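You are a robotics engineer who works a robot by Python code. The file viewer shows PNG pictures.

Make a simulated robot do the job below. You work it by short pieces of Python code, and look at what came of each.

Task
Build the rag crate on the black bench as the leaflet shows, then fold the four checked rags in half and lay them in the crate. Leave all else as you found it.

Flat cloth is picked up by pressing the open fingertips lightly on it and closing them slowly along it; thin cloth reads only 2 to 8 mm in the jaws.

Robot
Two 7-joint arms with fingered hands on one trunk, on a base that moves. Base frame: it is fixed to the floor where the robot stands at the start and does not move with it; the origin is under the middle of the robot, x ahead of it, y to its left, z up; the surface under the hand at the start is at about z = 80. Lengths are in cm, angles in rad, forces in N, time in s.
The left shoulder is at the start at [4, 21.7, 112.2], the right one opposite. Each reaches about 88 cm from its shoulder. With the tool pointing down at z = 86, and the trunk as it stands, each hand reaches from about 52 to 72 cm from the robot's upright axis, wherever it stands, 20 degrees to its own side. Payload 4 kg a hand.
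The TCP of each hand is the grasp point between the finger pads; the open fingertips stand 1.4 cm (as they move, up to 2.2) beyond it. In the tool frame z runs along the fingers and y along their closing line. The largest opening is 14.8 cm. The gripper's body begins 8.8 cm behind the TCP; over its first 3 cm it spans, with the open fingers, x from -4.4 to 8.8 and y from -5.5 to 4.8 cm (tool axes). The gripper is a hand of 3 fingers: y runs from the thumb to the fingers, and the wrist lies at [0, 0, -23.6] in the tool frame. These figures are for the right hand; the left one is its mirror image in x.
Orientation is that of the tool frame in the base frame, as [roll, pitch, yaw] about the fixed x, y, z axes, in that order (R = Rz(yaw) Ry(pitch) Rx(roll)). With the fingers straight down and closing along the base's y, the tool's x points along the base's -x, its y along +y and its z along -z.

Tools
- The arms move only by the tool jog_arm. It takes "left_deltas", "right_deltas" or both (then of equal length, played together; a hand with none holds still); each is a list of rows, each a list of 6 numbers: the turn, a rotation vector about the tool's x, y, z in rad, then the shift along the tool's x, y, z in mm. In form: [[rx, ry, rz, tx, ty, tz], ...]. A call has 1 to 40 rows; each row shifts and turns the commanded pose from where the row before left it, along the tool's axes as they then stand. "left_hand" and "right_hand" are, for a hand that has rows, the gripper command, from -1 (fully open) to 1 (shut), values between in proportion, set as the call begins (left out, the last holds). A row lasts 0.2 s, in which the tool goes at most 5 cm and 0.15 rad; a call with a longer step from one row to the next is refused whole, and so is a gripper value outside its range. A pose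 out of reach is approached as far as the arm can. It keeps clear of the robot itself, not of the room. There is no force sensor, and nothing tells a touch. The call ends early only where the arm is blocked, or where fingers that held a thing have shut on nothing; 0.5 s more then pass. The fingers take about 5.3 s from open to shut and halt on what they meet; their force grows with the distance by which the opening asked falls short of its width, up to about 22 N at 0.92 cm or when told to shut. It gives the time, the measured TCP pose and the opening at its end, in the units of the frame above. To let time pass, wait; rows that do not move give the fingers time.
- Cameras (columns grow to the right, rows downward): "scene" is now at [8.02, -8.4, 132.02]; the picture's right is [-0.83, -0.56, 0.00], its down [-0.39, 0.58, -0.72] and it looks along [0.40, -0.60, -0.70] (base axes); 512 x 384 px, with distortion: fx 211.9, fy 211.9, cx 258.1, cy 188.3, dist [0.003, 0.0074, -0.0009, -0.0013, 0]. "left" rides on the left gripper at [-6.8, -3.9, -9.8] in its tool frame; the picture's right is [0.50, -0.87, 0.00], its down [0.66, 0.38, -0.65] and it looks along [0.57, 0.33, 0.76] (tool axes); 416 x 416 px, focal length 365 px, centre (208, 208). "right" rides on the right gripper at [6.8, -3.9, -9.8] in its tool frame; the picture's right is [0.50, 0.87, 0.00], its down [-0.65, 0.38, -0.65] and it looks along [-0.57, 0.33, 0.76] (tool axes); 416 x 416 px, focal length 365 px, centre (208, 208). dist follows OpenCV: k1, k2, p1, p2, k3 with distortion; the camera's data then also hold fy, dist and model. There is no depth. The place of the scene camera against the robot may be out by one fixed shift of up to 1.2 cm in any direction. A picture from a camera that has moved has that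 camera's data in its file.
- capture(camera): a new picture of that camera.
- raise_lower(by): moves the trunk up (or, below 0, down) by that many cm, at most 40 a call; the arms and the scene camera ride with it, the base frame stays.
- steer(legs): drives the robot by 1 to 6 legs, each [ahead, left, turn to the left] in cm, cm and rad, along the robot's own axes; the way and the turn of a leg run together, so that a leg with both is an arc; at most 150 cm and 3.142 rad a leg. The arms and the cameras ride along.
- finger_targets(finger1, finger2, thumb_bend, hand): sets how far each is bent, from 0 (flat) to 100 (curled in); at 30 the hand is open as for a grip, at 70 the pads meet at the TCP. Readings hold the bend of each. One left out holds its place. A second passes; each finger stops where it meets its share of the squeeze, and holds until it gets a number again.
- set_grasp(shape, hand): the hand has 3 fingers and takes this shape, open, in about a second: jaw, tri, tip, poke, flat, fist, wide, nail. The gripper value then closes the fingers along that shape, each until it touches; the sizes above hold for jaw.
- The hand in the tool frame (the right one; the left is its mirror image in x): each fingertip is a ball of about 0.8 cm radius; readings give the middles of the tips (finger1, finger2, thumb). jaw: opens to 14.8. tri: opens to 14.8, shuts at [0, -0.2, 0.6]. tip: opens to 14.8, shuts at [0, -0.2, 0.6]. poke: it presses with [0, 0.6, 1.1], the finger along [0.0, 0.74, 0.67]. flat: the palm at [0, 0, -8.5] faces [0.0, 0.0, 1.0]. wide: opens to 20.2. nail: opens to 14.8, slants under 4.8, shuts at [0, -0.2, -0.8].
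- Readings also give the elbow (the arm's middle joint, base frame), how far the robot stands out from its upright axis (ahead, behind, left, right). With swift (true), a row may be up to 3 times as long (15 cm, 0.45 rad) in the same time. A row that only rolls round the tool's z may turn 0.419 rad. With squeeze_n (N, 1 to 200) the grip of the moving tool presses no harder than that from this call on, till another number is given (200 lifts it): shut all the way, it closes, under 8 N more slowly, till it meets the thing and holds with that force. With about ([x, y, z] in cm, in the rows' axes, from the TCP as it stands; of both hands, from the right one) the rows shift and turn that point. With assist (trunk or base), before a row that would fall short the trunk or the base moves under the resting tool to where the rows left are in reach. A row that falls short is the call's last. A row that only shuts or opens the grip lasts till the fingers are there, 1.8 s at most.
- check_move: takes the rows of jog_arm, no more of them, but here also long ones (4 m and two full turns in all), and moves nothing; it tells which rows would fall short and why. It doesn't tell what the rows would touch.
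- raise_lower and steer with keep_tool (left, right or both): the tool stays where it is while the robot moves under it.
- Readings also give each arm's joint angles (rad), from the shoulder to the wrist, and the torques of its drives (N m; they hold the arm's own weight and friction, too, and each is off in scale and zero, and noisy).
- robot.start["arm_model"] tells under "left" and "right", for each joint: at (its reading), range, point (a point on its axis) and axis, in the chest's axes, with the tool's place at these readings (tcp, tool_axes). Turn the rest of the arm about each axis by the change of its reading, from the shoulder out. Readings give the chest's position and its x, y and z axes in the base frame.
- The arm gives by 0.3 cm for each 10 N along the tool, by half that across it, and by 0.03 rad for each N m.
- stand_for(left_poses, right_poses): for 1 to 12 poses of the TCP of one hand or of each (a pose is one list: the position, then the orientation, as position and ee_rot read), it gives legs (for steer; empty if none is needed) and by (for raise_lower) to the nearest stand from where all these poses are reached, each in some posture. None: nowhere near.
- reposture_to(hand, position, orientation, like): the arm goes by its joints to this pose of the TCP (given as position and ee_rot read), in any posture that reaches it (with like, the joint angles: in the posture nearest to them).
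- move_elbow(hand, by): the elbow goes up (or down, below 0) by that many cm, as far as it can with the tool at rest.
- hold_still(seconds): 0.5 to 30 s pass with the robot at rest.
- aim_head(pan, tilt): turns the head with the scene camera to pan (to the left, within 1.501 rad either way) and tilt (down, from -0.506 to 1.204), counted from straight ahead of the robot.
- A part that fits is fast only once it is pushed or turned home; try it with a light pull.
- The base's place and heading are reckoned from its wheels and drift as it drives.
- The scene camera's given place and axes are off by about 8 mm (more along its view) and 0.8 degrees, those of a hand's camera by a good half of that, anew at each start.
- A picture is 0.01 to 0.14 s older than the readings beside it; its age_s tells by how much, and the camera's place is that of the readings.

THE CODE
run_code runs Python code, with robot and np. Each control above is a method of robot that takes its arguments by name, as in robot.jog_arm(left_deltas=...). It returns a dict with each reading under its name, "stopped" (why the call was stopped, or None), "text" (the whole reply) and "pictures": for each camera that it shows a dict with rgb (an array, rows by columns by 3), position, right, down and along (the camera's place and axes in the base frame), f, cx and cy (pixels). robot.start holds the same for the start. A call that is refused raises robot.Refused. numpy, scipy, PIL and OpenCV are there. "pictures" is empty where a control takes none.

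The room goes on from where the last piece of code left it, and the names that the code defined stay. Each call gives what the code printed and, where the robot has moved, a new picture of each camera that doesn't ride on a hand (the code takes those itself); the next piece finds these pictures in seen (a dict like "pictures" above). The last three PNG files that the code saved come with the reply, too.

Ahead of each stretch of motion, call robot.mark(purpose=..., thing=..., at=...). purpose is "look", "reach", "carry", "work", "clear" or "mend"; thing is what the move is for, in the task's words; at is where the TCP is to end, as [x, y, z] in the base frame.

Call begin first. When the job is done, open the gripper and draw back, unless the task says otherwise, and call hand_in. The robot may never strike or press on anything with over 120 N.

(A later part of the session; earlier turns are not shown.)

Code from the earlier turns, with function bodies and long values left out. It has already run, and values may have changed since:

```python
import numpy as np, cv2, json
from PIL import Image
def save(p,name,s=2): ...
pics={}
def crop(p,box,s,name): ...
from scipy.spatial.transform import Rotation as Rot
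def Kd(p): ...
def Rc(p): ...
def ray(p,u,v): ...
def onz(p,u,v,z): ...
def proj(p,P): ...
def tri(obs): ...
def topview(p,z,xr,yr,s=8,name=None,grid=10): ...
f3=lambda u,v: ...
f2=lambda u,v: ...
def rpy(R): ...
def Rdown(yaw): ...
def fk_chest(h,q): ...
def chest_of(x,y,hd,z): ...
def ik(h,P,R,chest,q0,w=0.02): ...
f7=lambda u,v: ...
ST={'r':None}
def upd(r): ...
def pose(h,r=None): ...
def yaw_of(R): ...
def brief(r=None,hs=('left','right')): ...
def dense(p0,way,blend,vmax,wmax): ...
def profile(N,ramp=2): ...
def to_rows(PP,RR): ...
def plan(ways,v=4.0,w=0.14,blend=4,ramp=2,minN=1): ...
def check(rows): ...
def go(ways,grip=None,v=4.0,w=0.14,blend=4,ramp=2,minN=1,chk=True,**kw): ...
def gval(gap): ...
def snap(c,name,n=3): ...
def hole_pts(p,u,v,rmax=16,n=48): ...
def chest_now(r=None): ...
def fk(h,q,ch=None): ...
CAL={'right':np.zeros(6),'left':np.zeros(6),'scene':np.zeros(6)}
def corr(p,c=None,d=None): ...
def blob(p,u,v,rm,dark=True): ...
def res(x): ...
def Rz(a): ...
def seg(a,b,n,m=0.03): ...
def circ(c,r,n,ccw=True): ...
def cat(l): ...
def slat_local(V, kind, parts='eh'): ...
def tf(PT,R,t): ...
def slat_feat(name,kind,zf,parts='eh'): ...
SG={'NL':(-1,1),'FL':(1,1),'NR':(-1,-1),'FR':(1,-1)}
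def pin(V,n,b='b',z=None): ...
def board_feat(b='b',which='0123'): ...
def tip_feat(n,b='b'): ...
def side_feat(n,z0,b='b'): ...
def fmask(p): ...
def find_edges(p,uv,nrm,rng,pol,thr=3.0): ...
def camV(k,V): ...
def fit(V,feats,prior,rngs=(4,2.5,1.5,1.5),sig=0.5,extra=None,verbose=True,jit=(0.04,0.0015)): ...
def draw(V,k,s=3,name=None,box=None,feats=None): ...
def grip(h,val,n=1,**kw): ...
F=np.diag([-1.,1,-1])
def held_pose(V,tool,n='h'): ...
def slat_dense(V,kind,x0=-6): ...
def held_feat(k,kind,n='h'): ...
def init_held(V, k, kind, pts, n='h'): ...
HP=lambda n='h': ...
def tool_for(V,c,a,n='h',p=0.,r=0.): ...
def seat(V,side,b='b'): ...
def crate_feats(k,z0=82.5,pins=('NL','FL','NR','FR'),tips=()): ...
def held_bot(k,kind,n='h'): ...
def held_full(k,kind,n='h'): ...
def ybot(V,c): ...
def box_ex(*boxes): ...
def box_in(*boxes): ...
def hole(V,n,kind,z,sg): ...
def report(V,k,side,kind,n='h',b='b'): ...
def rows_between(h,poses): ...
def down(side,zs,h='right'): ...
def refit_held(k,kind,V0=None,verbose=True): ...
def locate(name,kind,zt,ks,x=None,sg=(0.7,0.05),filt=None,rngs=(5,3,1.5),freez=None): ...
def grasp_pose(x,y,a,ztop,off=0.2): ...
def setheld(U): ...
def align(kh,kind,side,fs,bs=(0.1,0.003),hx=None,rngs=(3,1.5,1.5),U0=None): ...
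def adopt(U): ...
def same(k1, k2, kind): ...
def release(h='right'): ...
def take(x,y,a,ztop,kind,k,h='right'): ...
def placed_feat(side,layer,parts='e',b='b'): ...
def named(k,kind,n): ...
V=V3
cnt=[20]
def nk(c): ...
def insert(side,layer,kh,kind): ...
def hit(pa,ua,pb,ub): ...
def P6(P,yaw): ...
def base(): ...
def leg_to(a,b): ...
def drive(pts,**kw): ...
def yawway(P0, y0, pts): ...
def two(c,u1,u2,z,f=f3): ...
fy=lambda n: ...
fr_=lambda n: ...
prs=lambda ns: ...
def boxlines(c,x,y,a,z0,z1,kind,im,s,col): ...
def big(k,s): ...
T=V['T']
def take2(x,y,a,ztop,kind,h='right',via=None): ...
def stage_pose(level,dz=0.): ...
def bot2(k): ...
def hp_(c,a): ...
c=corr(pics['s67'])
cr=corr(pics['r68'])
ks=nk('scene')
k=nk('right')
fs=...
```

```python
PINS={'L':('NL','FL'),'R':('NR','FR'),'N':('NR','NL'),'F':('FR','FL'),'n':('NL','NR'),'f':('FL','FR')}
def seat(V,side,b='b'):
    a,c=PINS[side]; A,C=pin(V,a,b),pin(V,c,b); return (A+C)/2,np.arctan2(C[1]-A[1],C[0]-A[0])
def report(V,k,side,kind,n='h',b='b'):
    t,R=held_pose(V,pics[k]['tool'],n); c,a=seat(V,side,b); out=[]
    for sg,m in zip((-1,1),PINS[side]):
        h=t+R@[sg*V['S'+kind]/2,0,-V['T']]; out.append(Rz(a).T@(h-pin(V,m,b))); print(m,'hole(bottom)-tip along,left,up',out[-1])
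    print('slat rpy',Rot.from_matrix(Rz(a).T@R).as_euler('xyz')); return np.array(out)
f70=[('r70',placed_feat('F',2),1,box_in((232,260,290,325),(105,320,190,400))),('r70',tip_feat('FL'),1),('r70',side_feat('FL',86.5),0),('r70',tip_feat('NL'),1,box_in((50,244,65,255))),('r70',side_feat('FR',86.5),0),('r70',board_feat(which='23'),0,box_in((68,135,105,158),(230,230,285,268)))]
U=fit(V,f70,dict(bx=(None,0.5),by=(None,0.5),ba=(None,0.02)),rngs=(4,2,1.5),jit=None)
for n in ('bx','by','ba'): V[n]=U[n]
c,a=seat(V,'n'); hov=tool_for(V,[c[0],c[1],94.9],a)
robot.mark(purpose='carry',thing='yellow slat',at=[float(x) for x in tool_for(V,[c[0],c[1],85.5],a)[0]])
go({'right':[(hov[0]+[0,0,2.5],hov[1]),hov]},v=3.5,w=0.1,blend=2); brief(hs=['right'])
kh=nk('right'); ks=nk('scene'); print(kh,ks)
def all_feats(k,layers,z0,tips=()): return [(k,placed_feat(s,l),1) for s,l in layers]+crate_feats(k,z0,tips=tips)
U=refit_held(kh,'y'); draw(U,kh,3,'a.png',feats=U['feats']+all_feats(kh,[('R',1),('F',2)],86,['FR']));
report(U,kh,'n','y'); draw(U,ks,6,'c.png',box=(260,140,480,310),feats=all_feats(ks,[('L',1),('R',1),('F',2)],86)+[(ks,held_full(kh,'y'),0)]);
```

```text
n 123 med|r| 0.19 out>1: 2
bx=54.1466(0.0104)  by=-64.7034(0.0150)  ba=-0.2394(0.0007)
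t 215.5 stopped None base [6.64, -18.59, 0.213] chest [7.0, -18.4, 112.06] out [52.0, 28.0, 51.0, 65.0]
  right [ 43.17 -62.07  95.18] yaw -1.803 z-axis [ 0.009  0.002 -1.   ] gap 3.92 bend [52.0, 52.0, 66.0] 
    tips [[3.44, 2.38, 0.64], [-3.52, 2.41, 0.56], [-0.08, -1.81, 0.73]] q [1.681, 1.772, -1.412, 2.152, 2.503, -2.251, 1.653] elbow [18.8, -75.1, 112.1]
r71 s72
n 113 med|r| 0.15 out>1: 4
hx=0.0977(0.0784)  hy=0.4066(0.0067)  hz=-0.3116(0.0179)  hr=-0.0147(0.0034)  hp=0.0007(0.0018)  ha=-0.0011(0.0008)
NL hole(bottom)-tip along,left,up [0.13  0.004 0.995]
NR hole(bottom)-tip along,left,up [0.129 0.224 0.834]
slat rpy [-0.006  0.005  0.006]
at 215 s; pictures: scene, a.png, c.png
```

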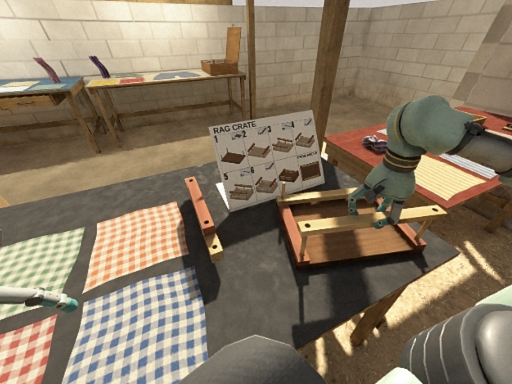

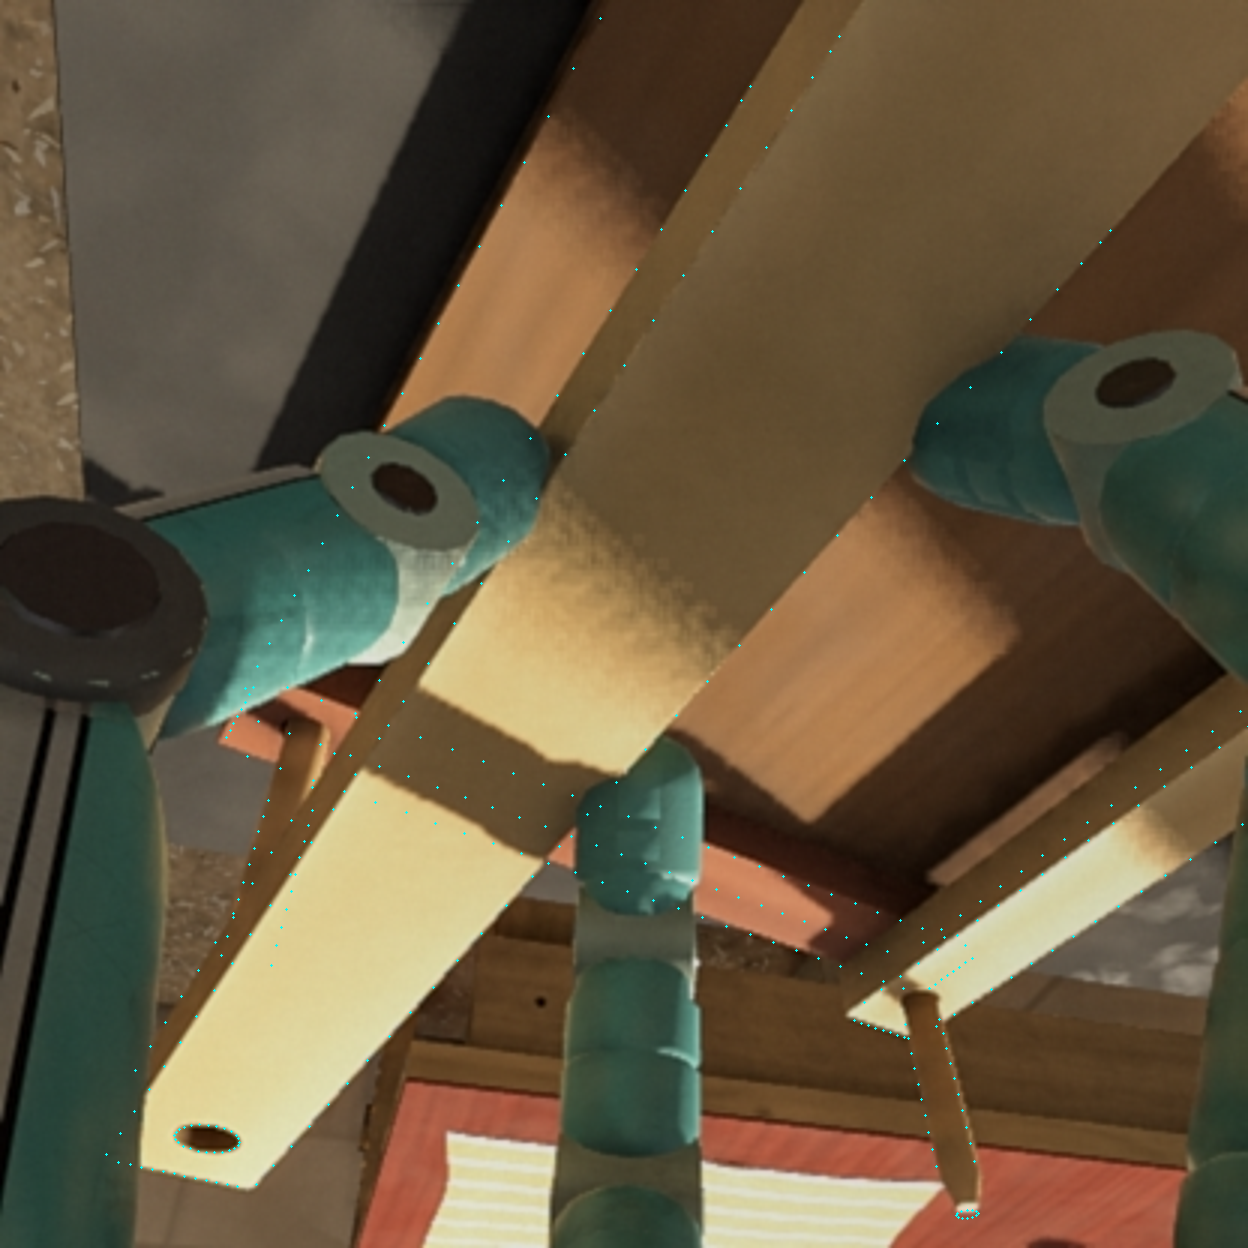

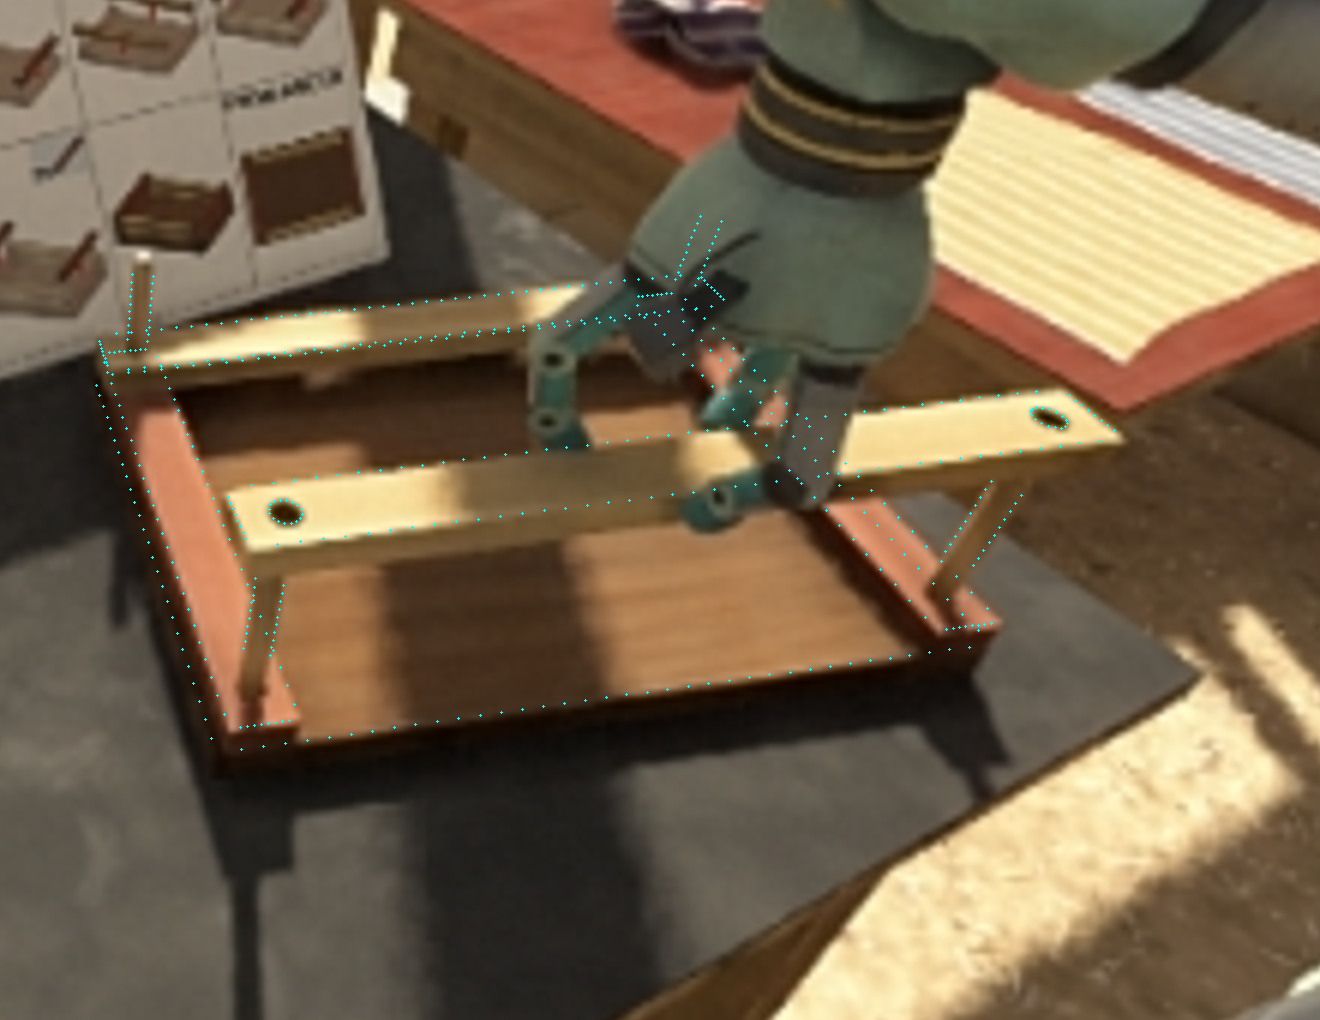

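```python
HM=np.zeros((416,416),np.uint8)
for poly in ([(0,158),(103,138),(160,126),(188,148),(186,172),(132,226),(58,252),(60,300),(52,416),(0,416)],[(187,255),(222,239),(240,263),(240,416),(180,416)],[(296,150),(312,114),(340,105),(416,104),(416,416),(385,416),(401,237),(352,184)]):
    cv2.fillPoly(HM,[np.array(poly,np.int32)],1)
def box_hit(o,P,c,R,half,eps=0.25):
    d=P-o; L=np.linalg.norm(d,axis=1); d=d/L[:,None]; ol=(o-c)@R; dl=d@R; dl[np.abs(dl)<1e-9]=1e-9
    t1=(-half-ol)/dl; t2=(half-ol)/dl; tn=np.minimum(t1,t2).max(1); tx=np.maximum(t1,t2).min(1)
    return (tn<tx)&(tn>0)&(tn<L-eps)
def sph_hit(o,P,c,r):
    d=P-o; L=np.linalg.norm(d,axis=1); d=d/L[:,None]; t=np.clip(d@(c-o),0,L); return np.linalg.norm(o+d*t[:,None]-c,axis=1)<r
LAY=[('L',1),('R',1),('F',2)]
def vis(k,U,kh=None,kind=None,skip=None,holding=True):
    p=pics[k]; o=np.array(corr(p)['position']); B=[]
    for s,l in LAY:
        if skip==(s,l): continue
        c,a=seat(U,s); kd='r' if s in 'LR' else 'y'; B.append((np.array([c[0],c[1],U['zb']+(l-0.5)*T]),Rz(a),np.array([U['S'+kd]/2+2.15,1.75,T/2-0.02])))
    for n in SG:
        if skip!=n: c=pin(U,n); B.append((np.array([c[0],c[1],87.1]),Rz(U['ba']),np.array([0.7,0.7,5.1])))
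    if kh and skip!='held':
        t,R=held_pose(U,pics[kh]['tool']); B.append((t+R@[0,0,-T/2],R,np.array([U['S'+kind]/2+2.3,1.9,T/2+0.2])))
    S=[]
    if p['cam']=='scene':
        st=p['state']
        for h in ('right','left'):
            P,R=pose(h,st); sx=1 if h=='right' else -1
            S+=[(P+R@[0,0,-11],6.2),(P+R@[0,0,-17],4.5),(P+R@[0,0,-23.6],7),(P+R@[6.8*sx,-3.9,-10.5],3.2),(P+R@[4.5*sx,-2.5,-12],2.5)]
            for t in st[h+'_fingertips']:
                t=np.array(t); u=t[:2]/np.linalg.norm(t[:2]); r0=np.linalg.norm(t[:2])
                for rr,z in [(r0,0.6),(r0+1.3,-1.2),(r0+2,-2.7),((r0+8)/2+0.7,-4.2),(5.2,-6.2),(4.3,-8)]: S.append((P+R@[u[0]*rr,u[1]*rr,z],1.7))
            pts=fk(h,np.array(st[h+'_joint angles']),chest_now(st))[2]
            for t in np.linspace(0,1,7): S+=[(pts[1]*(1-t)+pts[3]*t,8.5),(pts[3]*(1-t)+pts[5]*t,7)]
    def f(P,uv):
        ok=np.ones(len(P),bool)
        for b in B: ok&=~box_hit(o,P,*b)
        for c,r in S: ok&=~sph_hit(o,P,c,r)
        if p['cam']=='right' and holding:
            i=np.clip(uv.round().astype(int),0,415); ok&=HM[i[:,1],i[:,0]]==0
        return ok
    return f
def crate_vis(k,U,kh=None,kind=None,holding=True):
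    fs=[(k,board_feat(),0,vis(k,U,kh,kind,holding=holding))]
    fs+=[(k,placed_feat(s,l),0,vis(k,U,kh,kind,(s,l),holding)) for s,l in LAY]
    for n in SG:
        z0=U['zb']+T*max([l for s,l in LAY if n in PINS[s]])+0.5
        if z0<U['zp']-2: fs.append((k,side_feat(n,z0),0,vis(k,U,kh,kind,n,holding)))
        if pics[k]['cam']!='scene': fs.append((k,tip_feat(n),1,vis(k,U,kh,kind,n,holding)))
    return fs
def drawM(U,k,s,box=None,name=None):
    im=big(k,s); c=camV(k,U)
    for kk,fn,ok,tg,n in U['M']:
        if kk==k and ok.any():
            uv=proj(c,fn(U,c)[0][ok]); r=np.abs(((uv-tg)*n).sum(1))
            for q,e in zip(uv,r): cv2.circle(im,tuple(((q+.5)*s-.5).round().astype(int)),1 if e<0.8 else 2,(0,255,255) if e<0.8 else (255,0,255),-1)
    if box: im=im[box[1]*s:box[3]*s,box[0]*s:box[2]*s]
    if name: Image.fromarray(im).save(name)
    return im
def align2(kh,ks,side,kind,U0,hx,bs=(0.1,0.003),cs=None,more=()):
    U=dict(U0); pr=HP(); pr['hx']=hx; pr.update(bx=(None,bs[0]),by=(None,bs[0]),ba=(None,bs[1]))
    if cs: pr.update({'cs%d'%i:(None,cs[0] if i<3 else cs[1]) for i in range(6)})
    hv=vis(kh,U,kh,kind,'held'); hm=lambda P,uv:HM[np.clip(uv[:,1].round().astype(int),0,415),np.clip(uv[:,0].round().astype(int),0,415)]==0
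    fs=[(kh,held_feat(kh,kind),0,hm),(kh,held_bot(kh,kind),0,hm),(ks,held_full(kh,kind),0,vis(ks,U,kh,kind,'held'))]+crate_vis(kh,U,kh,kind)+crate_vis(ks,U,kh,kind)+list(more)
    U=fit(U,fs,pr,rngs=(3,2,1.5),jit=(0.06,0.002)); U['off']=report(U,kh,side,kind)
    drawM(U,kh,3,name='a.png'); drawM(U,ks,6,(260,140,480,310),'c.png'); return U
U2=align2(kh,ks,'n','y',U,(0.0,0.15),bs=(0.3,0.01),cs=(0.2,0.003),more=f70)
```

```text
n 629 med|r| 0.16 out>1: 10
hx=0.0581(0.0586)  hy=0.3884(0.0509)  hz=-0.3121(0.0293)  hr=-0.0164(0.0038)  hp=-0.0023(0.0014)  ha=-0.0018(0.0014)  bx=54.0937(0.0545)  by=-64.6181(0.0498)  ba=-0.2396(0.0013)  cs0=-0.0528(0.1125)  cs1=0.2762(0.1159)  cs2=0.9453(0.0984)  cs3=0.0060(0.0020)  cs4=-0.0028(0.0020)  cs5=0.0127(0.0019)
NL hole(bottom)-tip along,left,up [0.168 0.063 0.942]
NR hole(bottom)-tip along,left,up [0.168 0.266 0.886]
slat rpy [-0.008  0.002  0.006]
at 215 s; pictures: a.png, c.png
```

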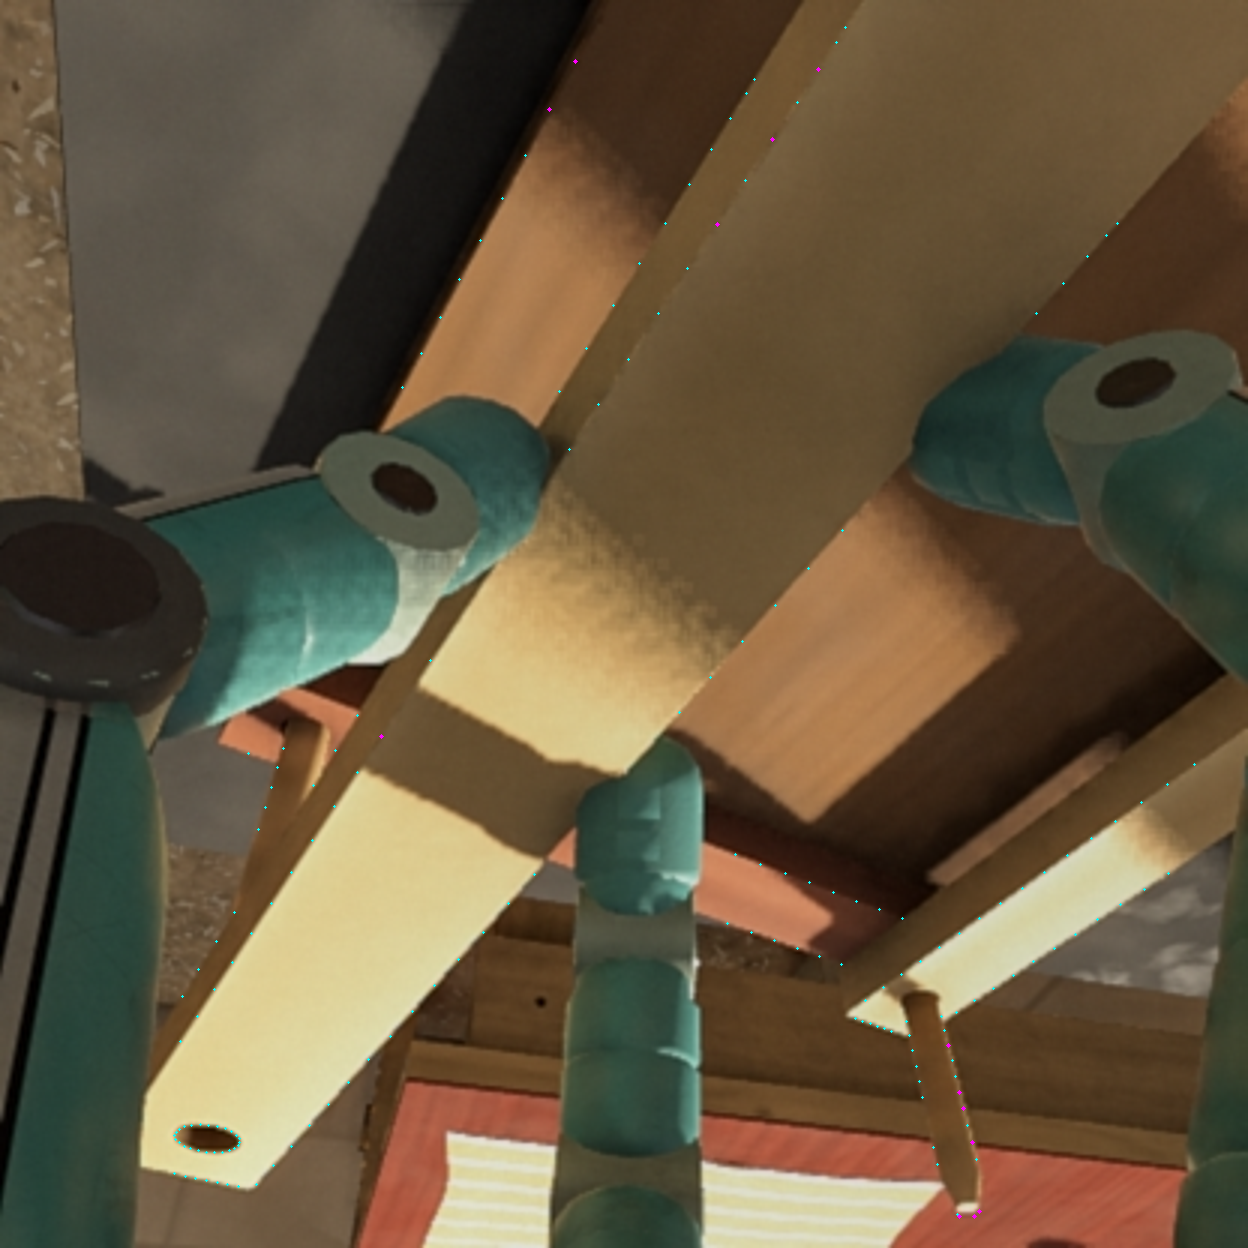

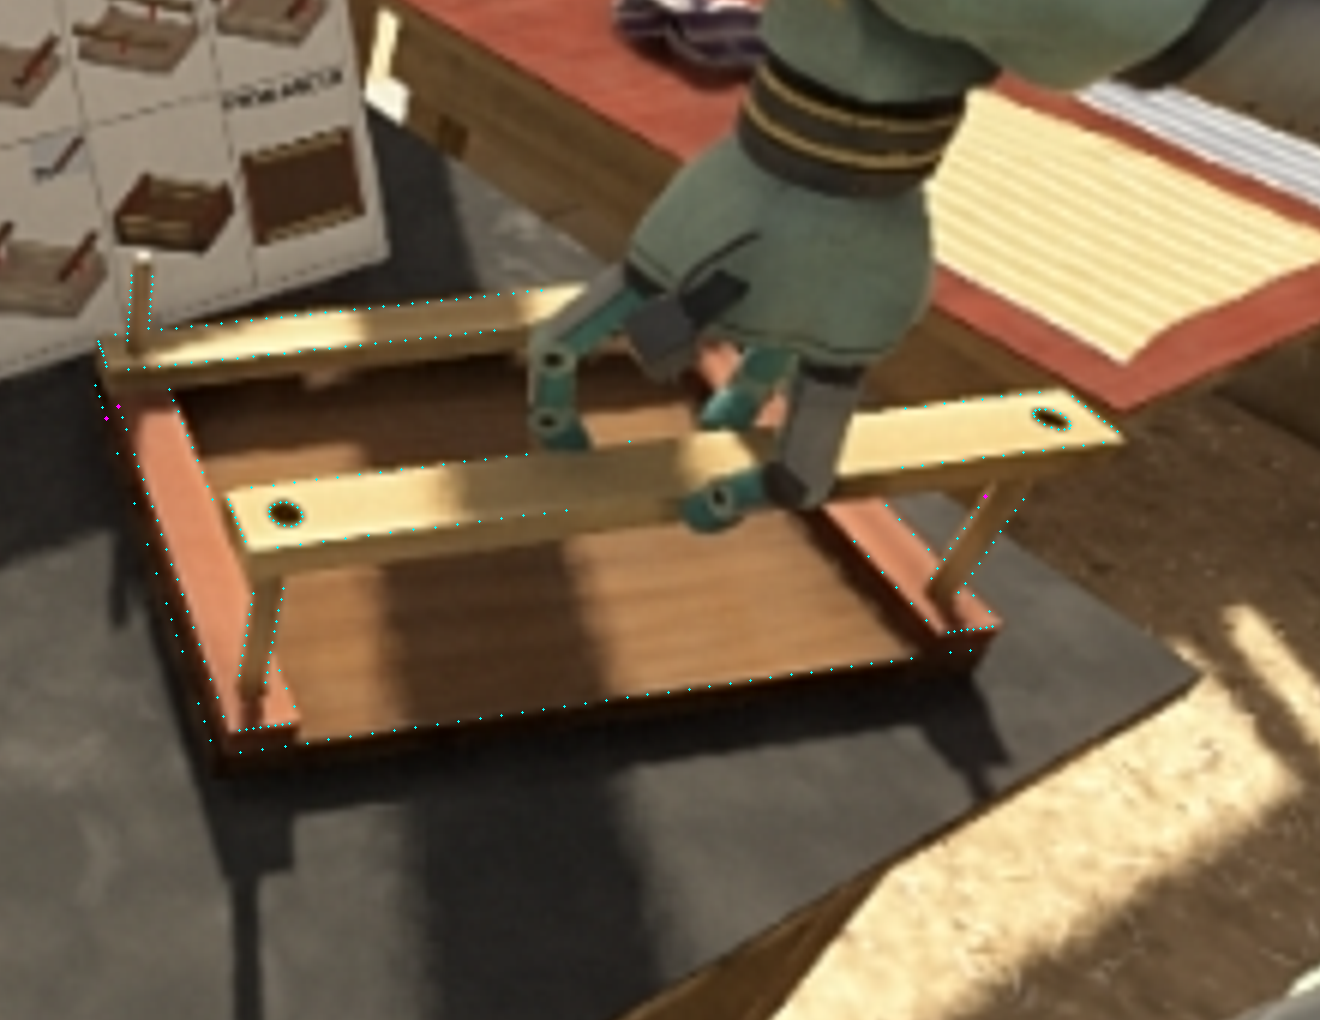

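```python
adopt(U2)
for i in range(6): V['cs%d'%i]=U2['cs%d'%i]
CAL['scene']=np.array([V['cs%d'%i] for i in range(6)])
def insert(side,layer,kh,kind):
    zf=V['zb']+layer*V['T']+0.03; t0=pics[kh]['state']['right_joint torques']
    down(side,[94.7,94.6,94.3,93.9,93.4,92.9,92.5])
    k=nk('right'); d=same(kh,k,kind); print(ST['r']['right_joint torques'],t0); ok=abs(d[2])<0.13 and abs(d[4])<0.012
    if ok:
        n=max(2,int(np.ceil((92.5-zf)/0.9))+1); fr=profile(n,1)[0][1:]
        down(side,list(92.5+(zf-92.5)*fr))
        k=nk('right'); d=same(kh,k,kind); print(ST['r']['right_joint torques'])
    else: print('NOT LOWERED')
    ks=nk('scene'); save(pics[k],'a.png'); crop(pics[ks],(170,140,480,310),5,'c.png'); return k,ks,ok
k,ks,ok=insert('n',2,kh,'y'); print(k,ks)
c=corr(pics[ks]); U=locate('G','r',V['zt']+6*T,[ks],(74.1,-23.7,0.06),sg=(1,0.05),rngs=(6,4,2,1.5)); draw(U,ks,8,'b.png',box=(170,165,240,275));
```

```text
t 218.0 stopped None base [6.64, -18.59, 0.213] chest [6.99, -18.4, 112.06] out [52.0, 28.0, 51.0, 64.0]
  right [ 43.01 -61.88  92.9 ] yaw -1.814 z-axis [ 0.018 -0.    -1.   ] gap 3.92 bend [52.0, 52.0, 66.0] 
    tips [[3.44, 2.38, 0.64], [-3.52, 2.41, 0.56], [-0.08, -1.81, 0.73]] q [1.676, 1.791, -1.487, 2.182, 2.381, -2.131, 1.59] elbow [18.2, -75.1, 111.9]
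change in hand [-0.009 -0.003  0.006 -0.001  0.    -0.   ]
[3.15, -2.52, 8.38, 0.79, 0.07, -0.14, -0.03] [3.93, -1.52, 8.08, 0.54, -0.11, -0.07, -0.03]
t 220.3 stopped None base [6.64, -18.59, 0.213] chest [6.99, -18.4, 112.21] out [52.0, 28.0, 51.0, 64.0]
  right [ 43.07 -61.87  85.82] yaw -1.814 z-axis [ 0.018 -0.    -1.   ] gap 3.92 bend [52.0, 52.0, 66.0] 
    tips [[3.44, 2.38, 0.64], [-3.52, 2.41, 0.56], [-0.08, -1.81, 0.73]] q [1.717, 1.801, -1.784, 2.185, 2.07, -1.836, 1.429] elbow [17.8, -75.1, 110.9]
change in hand [-0.086 -0.008  0.03  -0.006 -0.002 -0.001]
[3.22, -3.38, 8.33, 1.39, -0.03, -0.02, -0.02]
r74 s75
n 99 med|r| 0.19 out>1: 0
Gx=73.6175(0.0448)  Gy=-23.2912(0.0222)  Ga=0.0469(0.0027)
at 220 s; pictures: scene, a.png, c.png, b.png
```

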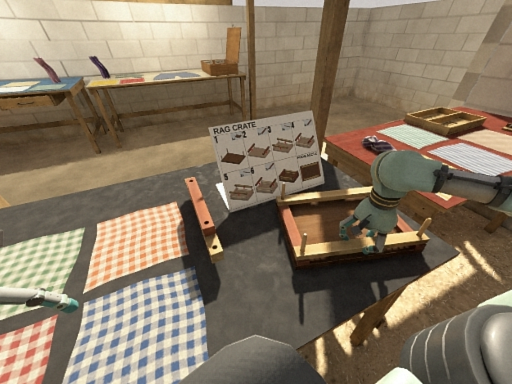

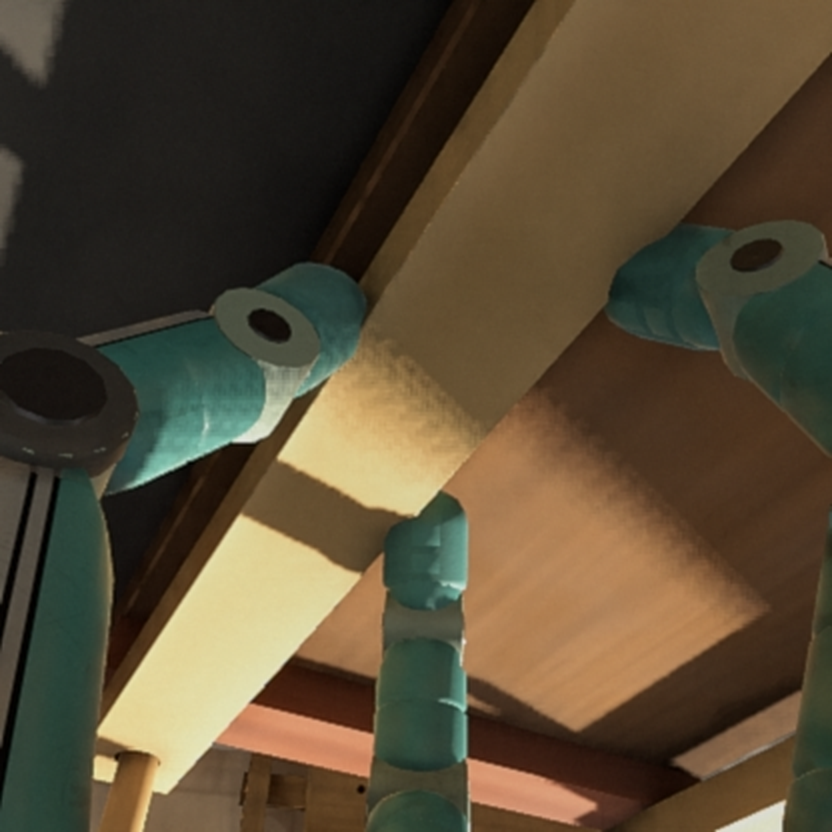

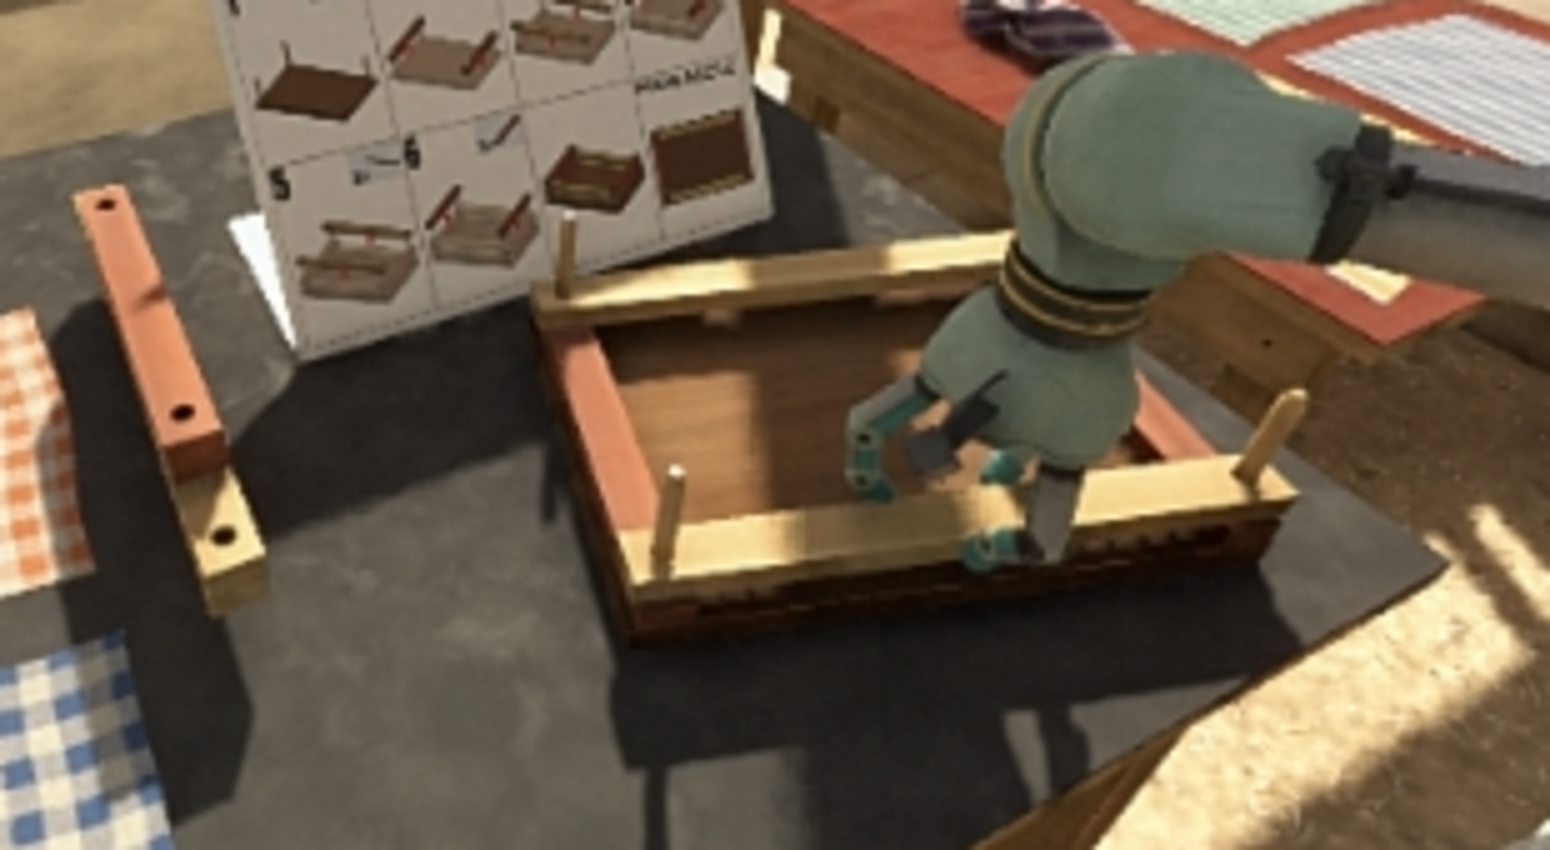

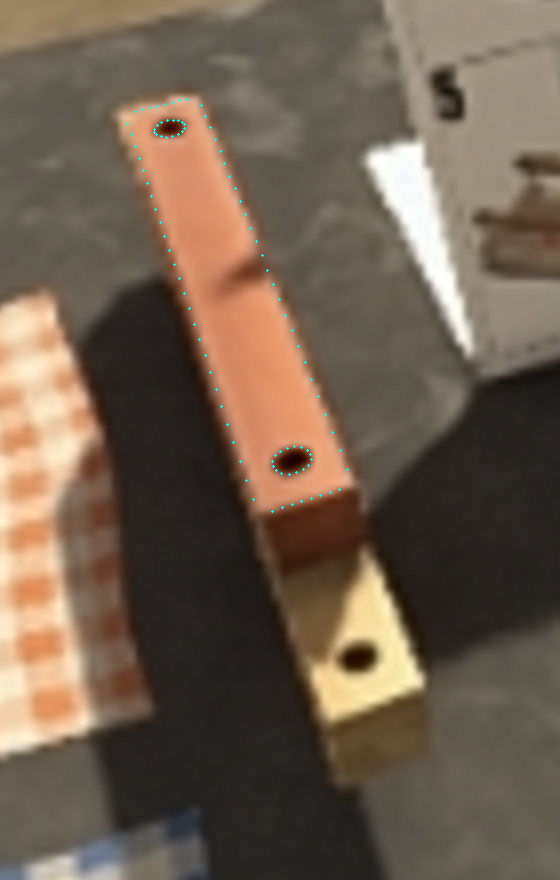

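```python
def release(h='right'): upd(robot.finger_targets(finger1=39,finger2=39,thumb_bend=52,hand=h))
NAME={'r':'red slat','y':'yellow slat'}
def to_pile(side,kind0,level,kind,G0,ks):
    robot.mark(purpose='clear',thing=NAME[kind0],at=[float(x) for x in pose('right')[0]+[0,0,9]])
    release(); P,R=pose('right'); c,a=seat(V,side); zt_=V['zt']+level*T
    g=grasp_pose(*G0,zt_,off=-0.2); zz=max(95.5,zt_+5.5)
    robot.mark(purpose='reach',thing=NAME[kind],at=[float(x) for x in g[0]])
    way=[(np.r_[P[:2],zz]+Rz(a)@[0,0.2,0],Rdown(a)),([g[0][0]-6,g[0][1]-3,zz],Rdown(G0[2]+0.1*(a-G0[2]))),(g[0]+[0,0,4],g[1])]
    go({'right':way},v=4.5,w=0.13,blend=[2.5,4,0]); brief(hs=['right'])
    k=nk('right'); U=locate('G',kind,zt_,[k],G0,sg=(0.3,0.03),rngs=(8,5,3,1.5)); draw(U,k,2,'a.png')
    return np.array([U['Gx'],U['Gy'],U['Ga']])
LAY.append(('N',2))
Gs=np.array([U['Gx'],U['Gy'],U['Ga']])
Gh=to_pile('n','y',6,'r',Gs,ks); print(Gs,Gh)
```

```text
t 226.3 stopped None base [6.64, -18.59, 0.213] chest [7.17, -18.18, 112.07] out [72.0, 28.0, 51.0, 39.0]
  right [ 73.42 -23.28  94.2 ] yaw 0.053 z-axis [-0.002 -0.007 -1.   ] gap 7.88 bend [39.0, 39.0, 51.0] 
    tips [[5.68, 3.32, 0.56], [-5.65, 3.27, 0.61], [-0.01, -4.05, 0.58]] q [1.484, 0.325, -1.084, 0.958, 2.145, -2.424, 0.075] elbow [51.8, -39.9, 110.4]
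n 55 med|r| 0.57 out>1: 8
Gx=73.9027(0.0212)  Gy=-23.0820(0.0068)  Ga=0.0458(0.0010)
[ 73.618 -23.291   0.047] [ 73.903 -23.082   0.046]
at 226 s; pictures: scene, a.png
```

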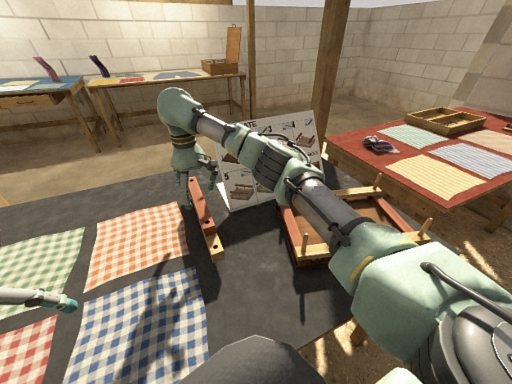

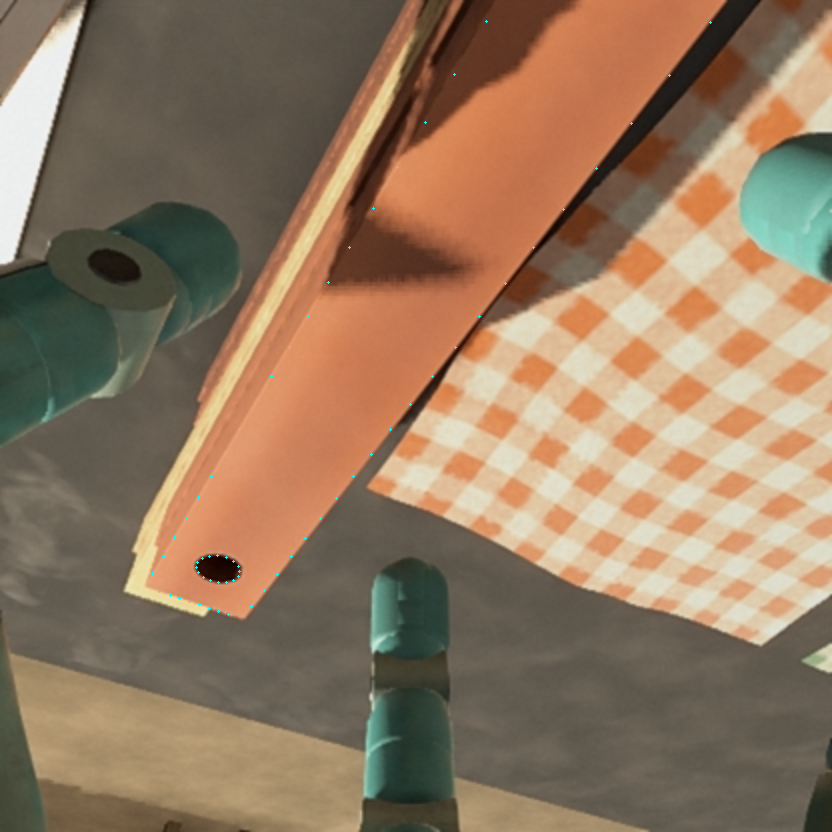

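```python
kq='r%d'%cnt[0]
def locate2(kind,zt_,ks_,G0,filt={}):
    U=dict(V); U.update(Gx=G0[0],Gy=G0[1],Ga=G0[2],Gz=zt_); f=slat_feat('G',kind,lambda W:W['Gz'])
    U=fit(U,[(k,f,0,filt.get(k)) for k in ks_],dict(Gx=(None,0.5),Gy=(None,0.5),Ga=(None,0.03),Gz=(None,0.4)),rngs=(4,2.5,1.5),jit=(0.06,0.002)); return U
U=locate2('r',V['zt']+6*T+0.15,[kq,ks],(Gh+Gs)/2); drawM(U,kq,3,name='a.png'); print((U['Gz']-V['zt'])/6)
U=locate2('r',V['zt']+6*T+0.15,[kq],(Gh+Gs)/2)
```

```text
n 161 med|r| 0.13 out>1: 3
Gx=73.3975(0.0790)  Gy=-23.2275(0.0611)  Ga=0.0478(0.0018)  Gz=90.7403(0.0700)
1.7817172939357562
n 62 med|r| 0.13 out>1: 4
Gx=73.4456(0.0901)  Gy=-23.2163(0.0672)  Ga=0.0481(0.0022)  Gz=90.7452(0.0737)
at 226 s; pictures: a.png
```

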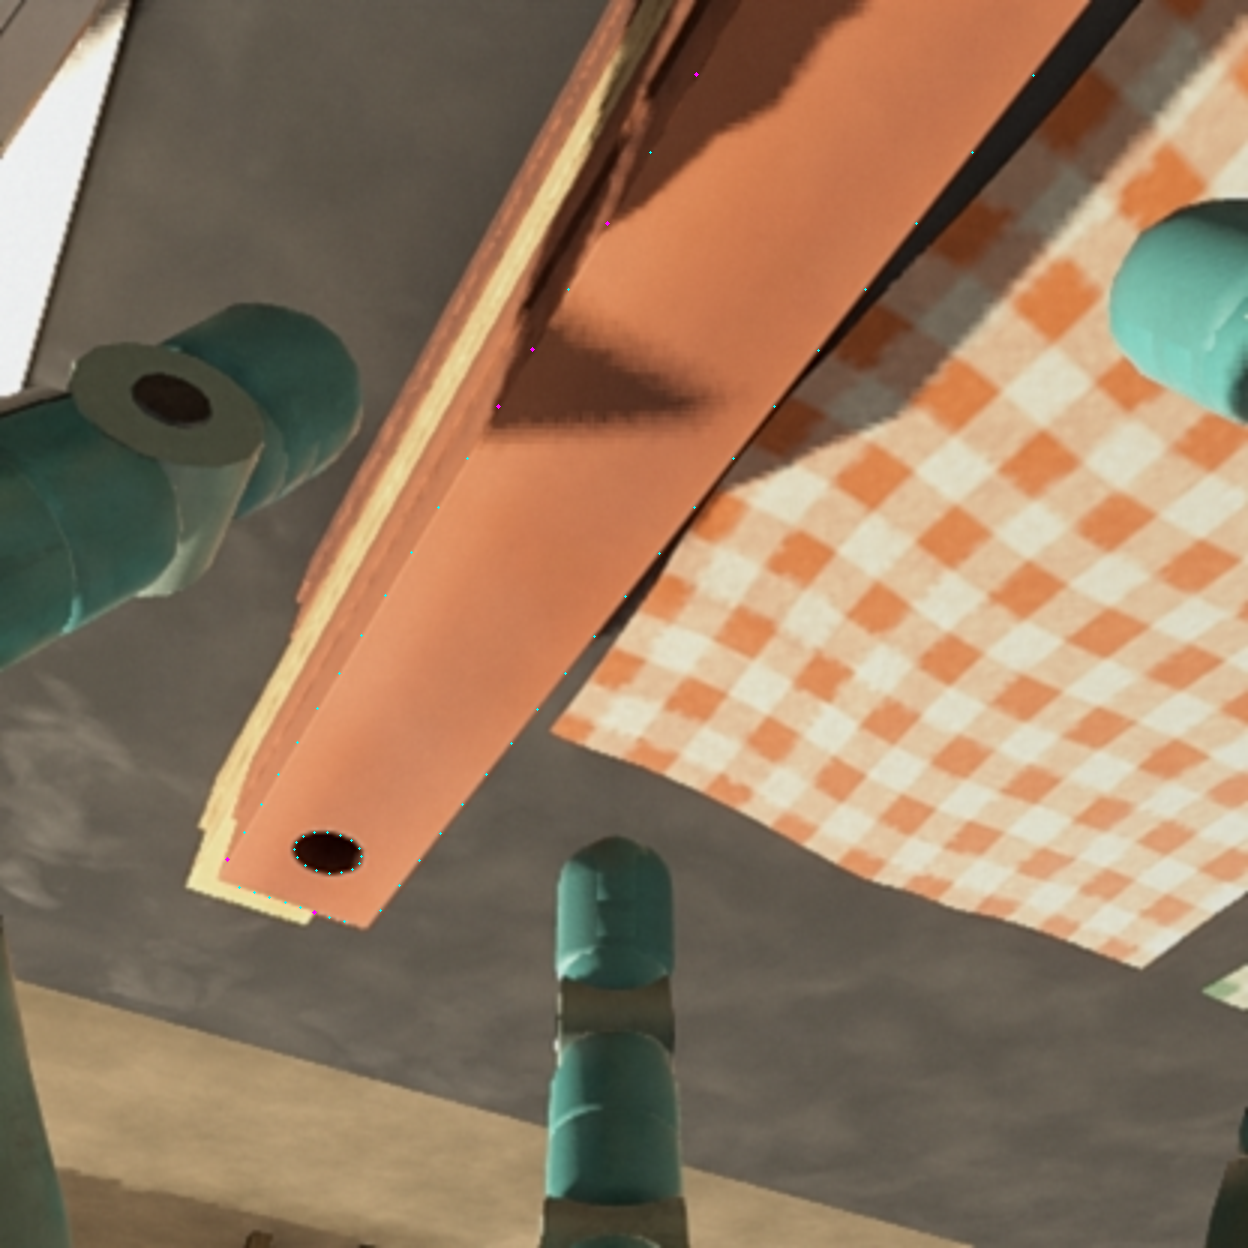

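```python
V['T']=T=1.79; V['zt']=80.0; V['zb']=81.95
def take3(x,y,a,ztop,kind,off=-0.2,dz=-0.12):
    g=grasp_pose(x,y,a,ztop+dz,off=off)
    go({'right':[g]},v=2.2)
    upd(robot.finger_targets(finger1=53,finger2=53,thumb_bend=66,hand='right')); brief(hs=['right'])
    k=nk('right'); P,R=pose('right'); hx=((R@F).T@(np.array([x,y,ztop])-P))[0]
    V.update(hx=hx,hy=0.3,hz=ztop-P[2],hr=-0.02,hp=0,ha=0.0); pr=HP(); pr['hx']=(hx,0.1); pr['hz']=(ztop-P[2],0.1); pr['hr']=(-0.02,0.03); pr['hp']=(0,0.01)
    U=fit(V,[(k,held_feat(k,kind),1)],pr,jit=None,rngs=(10,5,3,1.5)); draw(U,k,2,'b.png'); setheld(U)
    assert abs(V['hy']-0.3)<0.45 and abs(V['ha'])<0.04 and ST['r']['right_finger_gap']>3.4
    return hx
def to_seat(side,layer,kind,hx,vias):
    c,a=seat(V,side); hov=tool_for(V,[c[0],c[1],94.8],a); P,R=pose('right')
    robot.mark(purpose='carry',thing=NAME[kind],at=[float(x) for x in tool_for(V,[c[0],c[1],V['zb']+layer*T],a)[0]])
    way=[(P+[0,0,3.5],R)]+[(np.array(p,float),Rdown(y)) for p,y in vias]+[(hov[0]+[0,0,2.2],hov[1]),hov]
    go({'right':way},v=4,w=0.11,blend=[2.5]+[6]*len(vias)+[2,0]); brief(hs=['right'])
    kh=nk('right'); ks=nk('scene'); print(kh,ks)
    U=refit_held(kh,kind,verbose=False); return kh,ks,align2(kh,ks,side,kind,U,(hx,0.12))
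hx=take3(73.42,-23.22,0.048,90.74,'r')
kh,ks,U2=to_seat('L',3,'r',hx,[([64,-27,97],0.02)])
```

```text
t 228.8 stopped None base [6.64, -18.59, 0.213] chest [7.17, -18.18, 112.07] out [71.0, 28.0, 51.0, 39.0]
  right [ 73.44 -23.49  90.65] yaw 0.046 z-axis [ 0. -0. -1.] gap 4.03 bend [51.0, 51.0, 66.0] 
    tips [[3.61, 2.45, 0.62], [-3.64, 2.37, 0.59], [0.01, -1.79, 0.76]] q [1.408, 0.337, -1.058, 0.984, 2.049, -2.349, 0.028] elbow [51.6, -40.4, 107.9]
n 91 med|r| 0.15 out>1: 2
hx=-0.0359(0.0615)  hy=0.4243(0.0134)  hz=0.1090(0.0335)  hr=-0.0070(0.0074)  hp=-0.0083(0.0022)  ha=-0.0030(0.0010)
t 232.4 stopped None base [6.64, -18.59, 0.213] chest [7.1, -18.33, 112.04] out [52.0, 28.0, 51.0, 62.0]
  right [ 58.09 -48.49  94.62] yaw -0.236 z-axis [-0.004  0.012 -1.   ] gap 3.99 bend [51.0, 51.0, 66.0] 
    tips [[3.61, 2.45, 0.62], [-3.61, 2.37, 0.56], [0.01, -1.79, 0.76]] q [1.421, 1.189, -1.162, 1.847, 2.456, -2.325, 0.391] elbow [38.1, -67.2, 110.9]
r78 s79
n 378 med|r| 0.12 out>1: 1
hx=-0.0076(0.0533)  hy=0.3961(0.0474)  hz=0.1654(0.0449)  hr=0.0086(0.0032)  hp=-0.0070(0.0018)  ha=0.0018(0.0019)  bx=54.0666(0.0590)  by=-64.5726(0.0513)  ba=-0.2393(0.0016)
NL hole(bottom)-tip along,left,up [ 0.089 -0.05   0.776]
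FL hole(bottom)-tip along,left,up [0.089 0.07  0.777]
slat rpy [ 0.019 -0.     0.005]
at 232 s; pictures: scene, b.png, a.png, c.png
```

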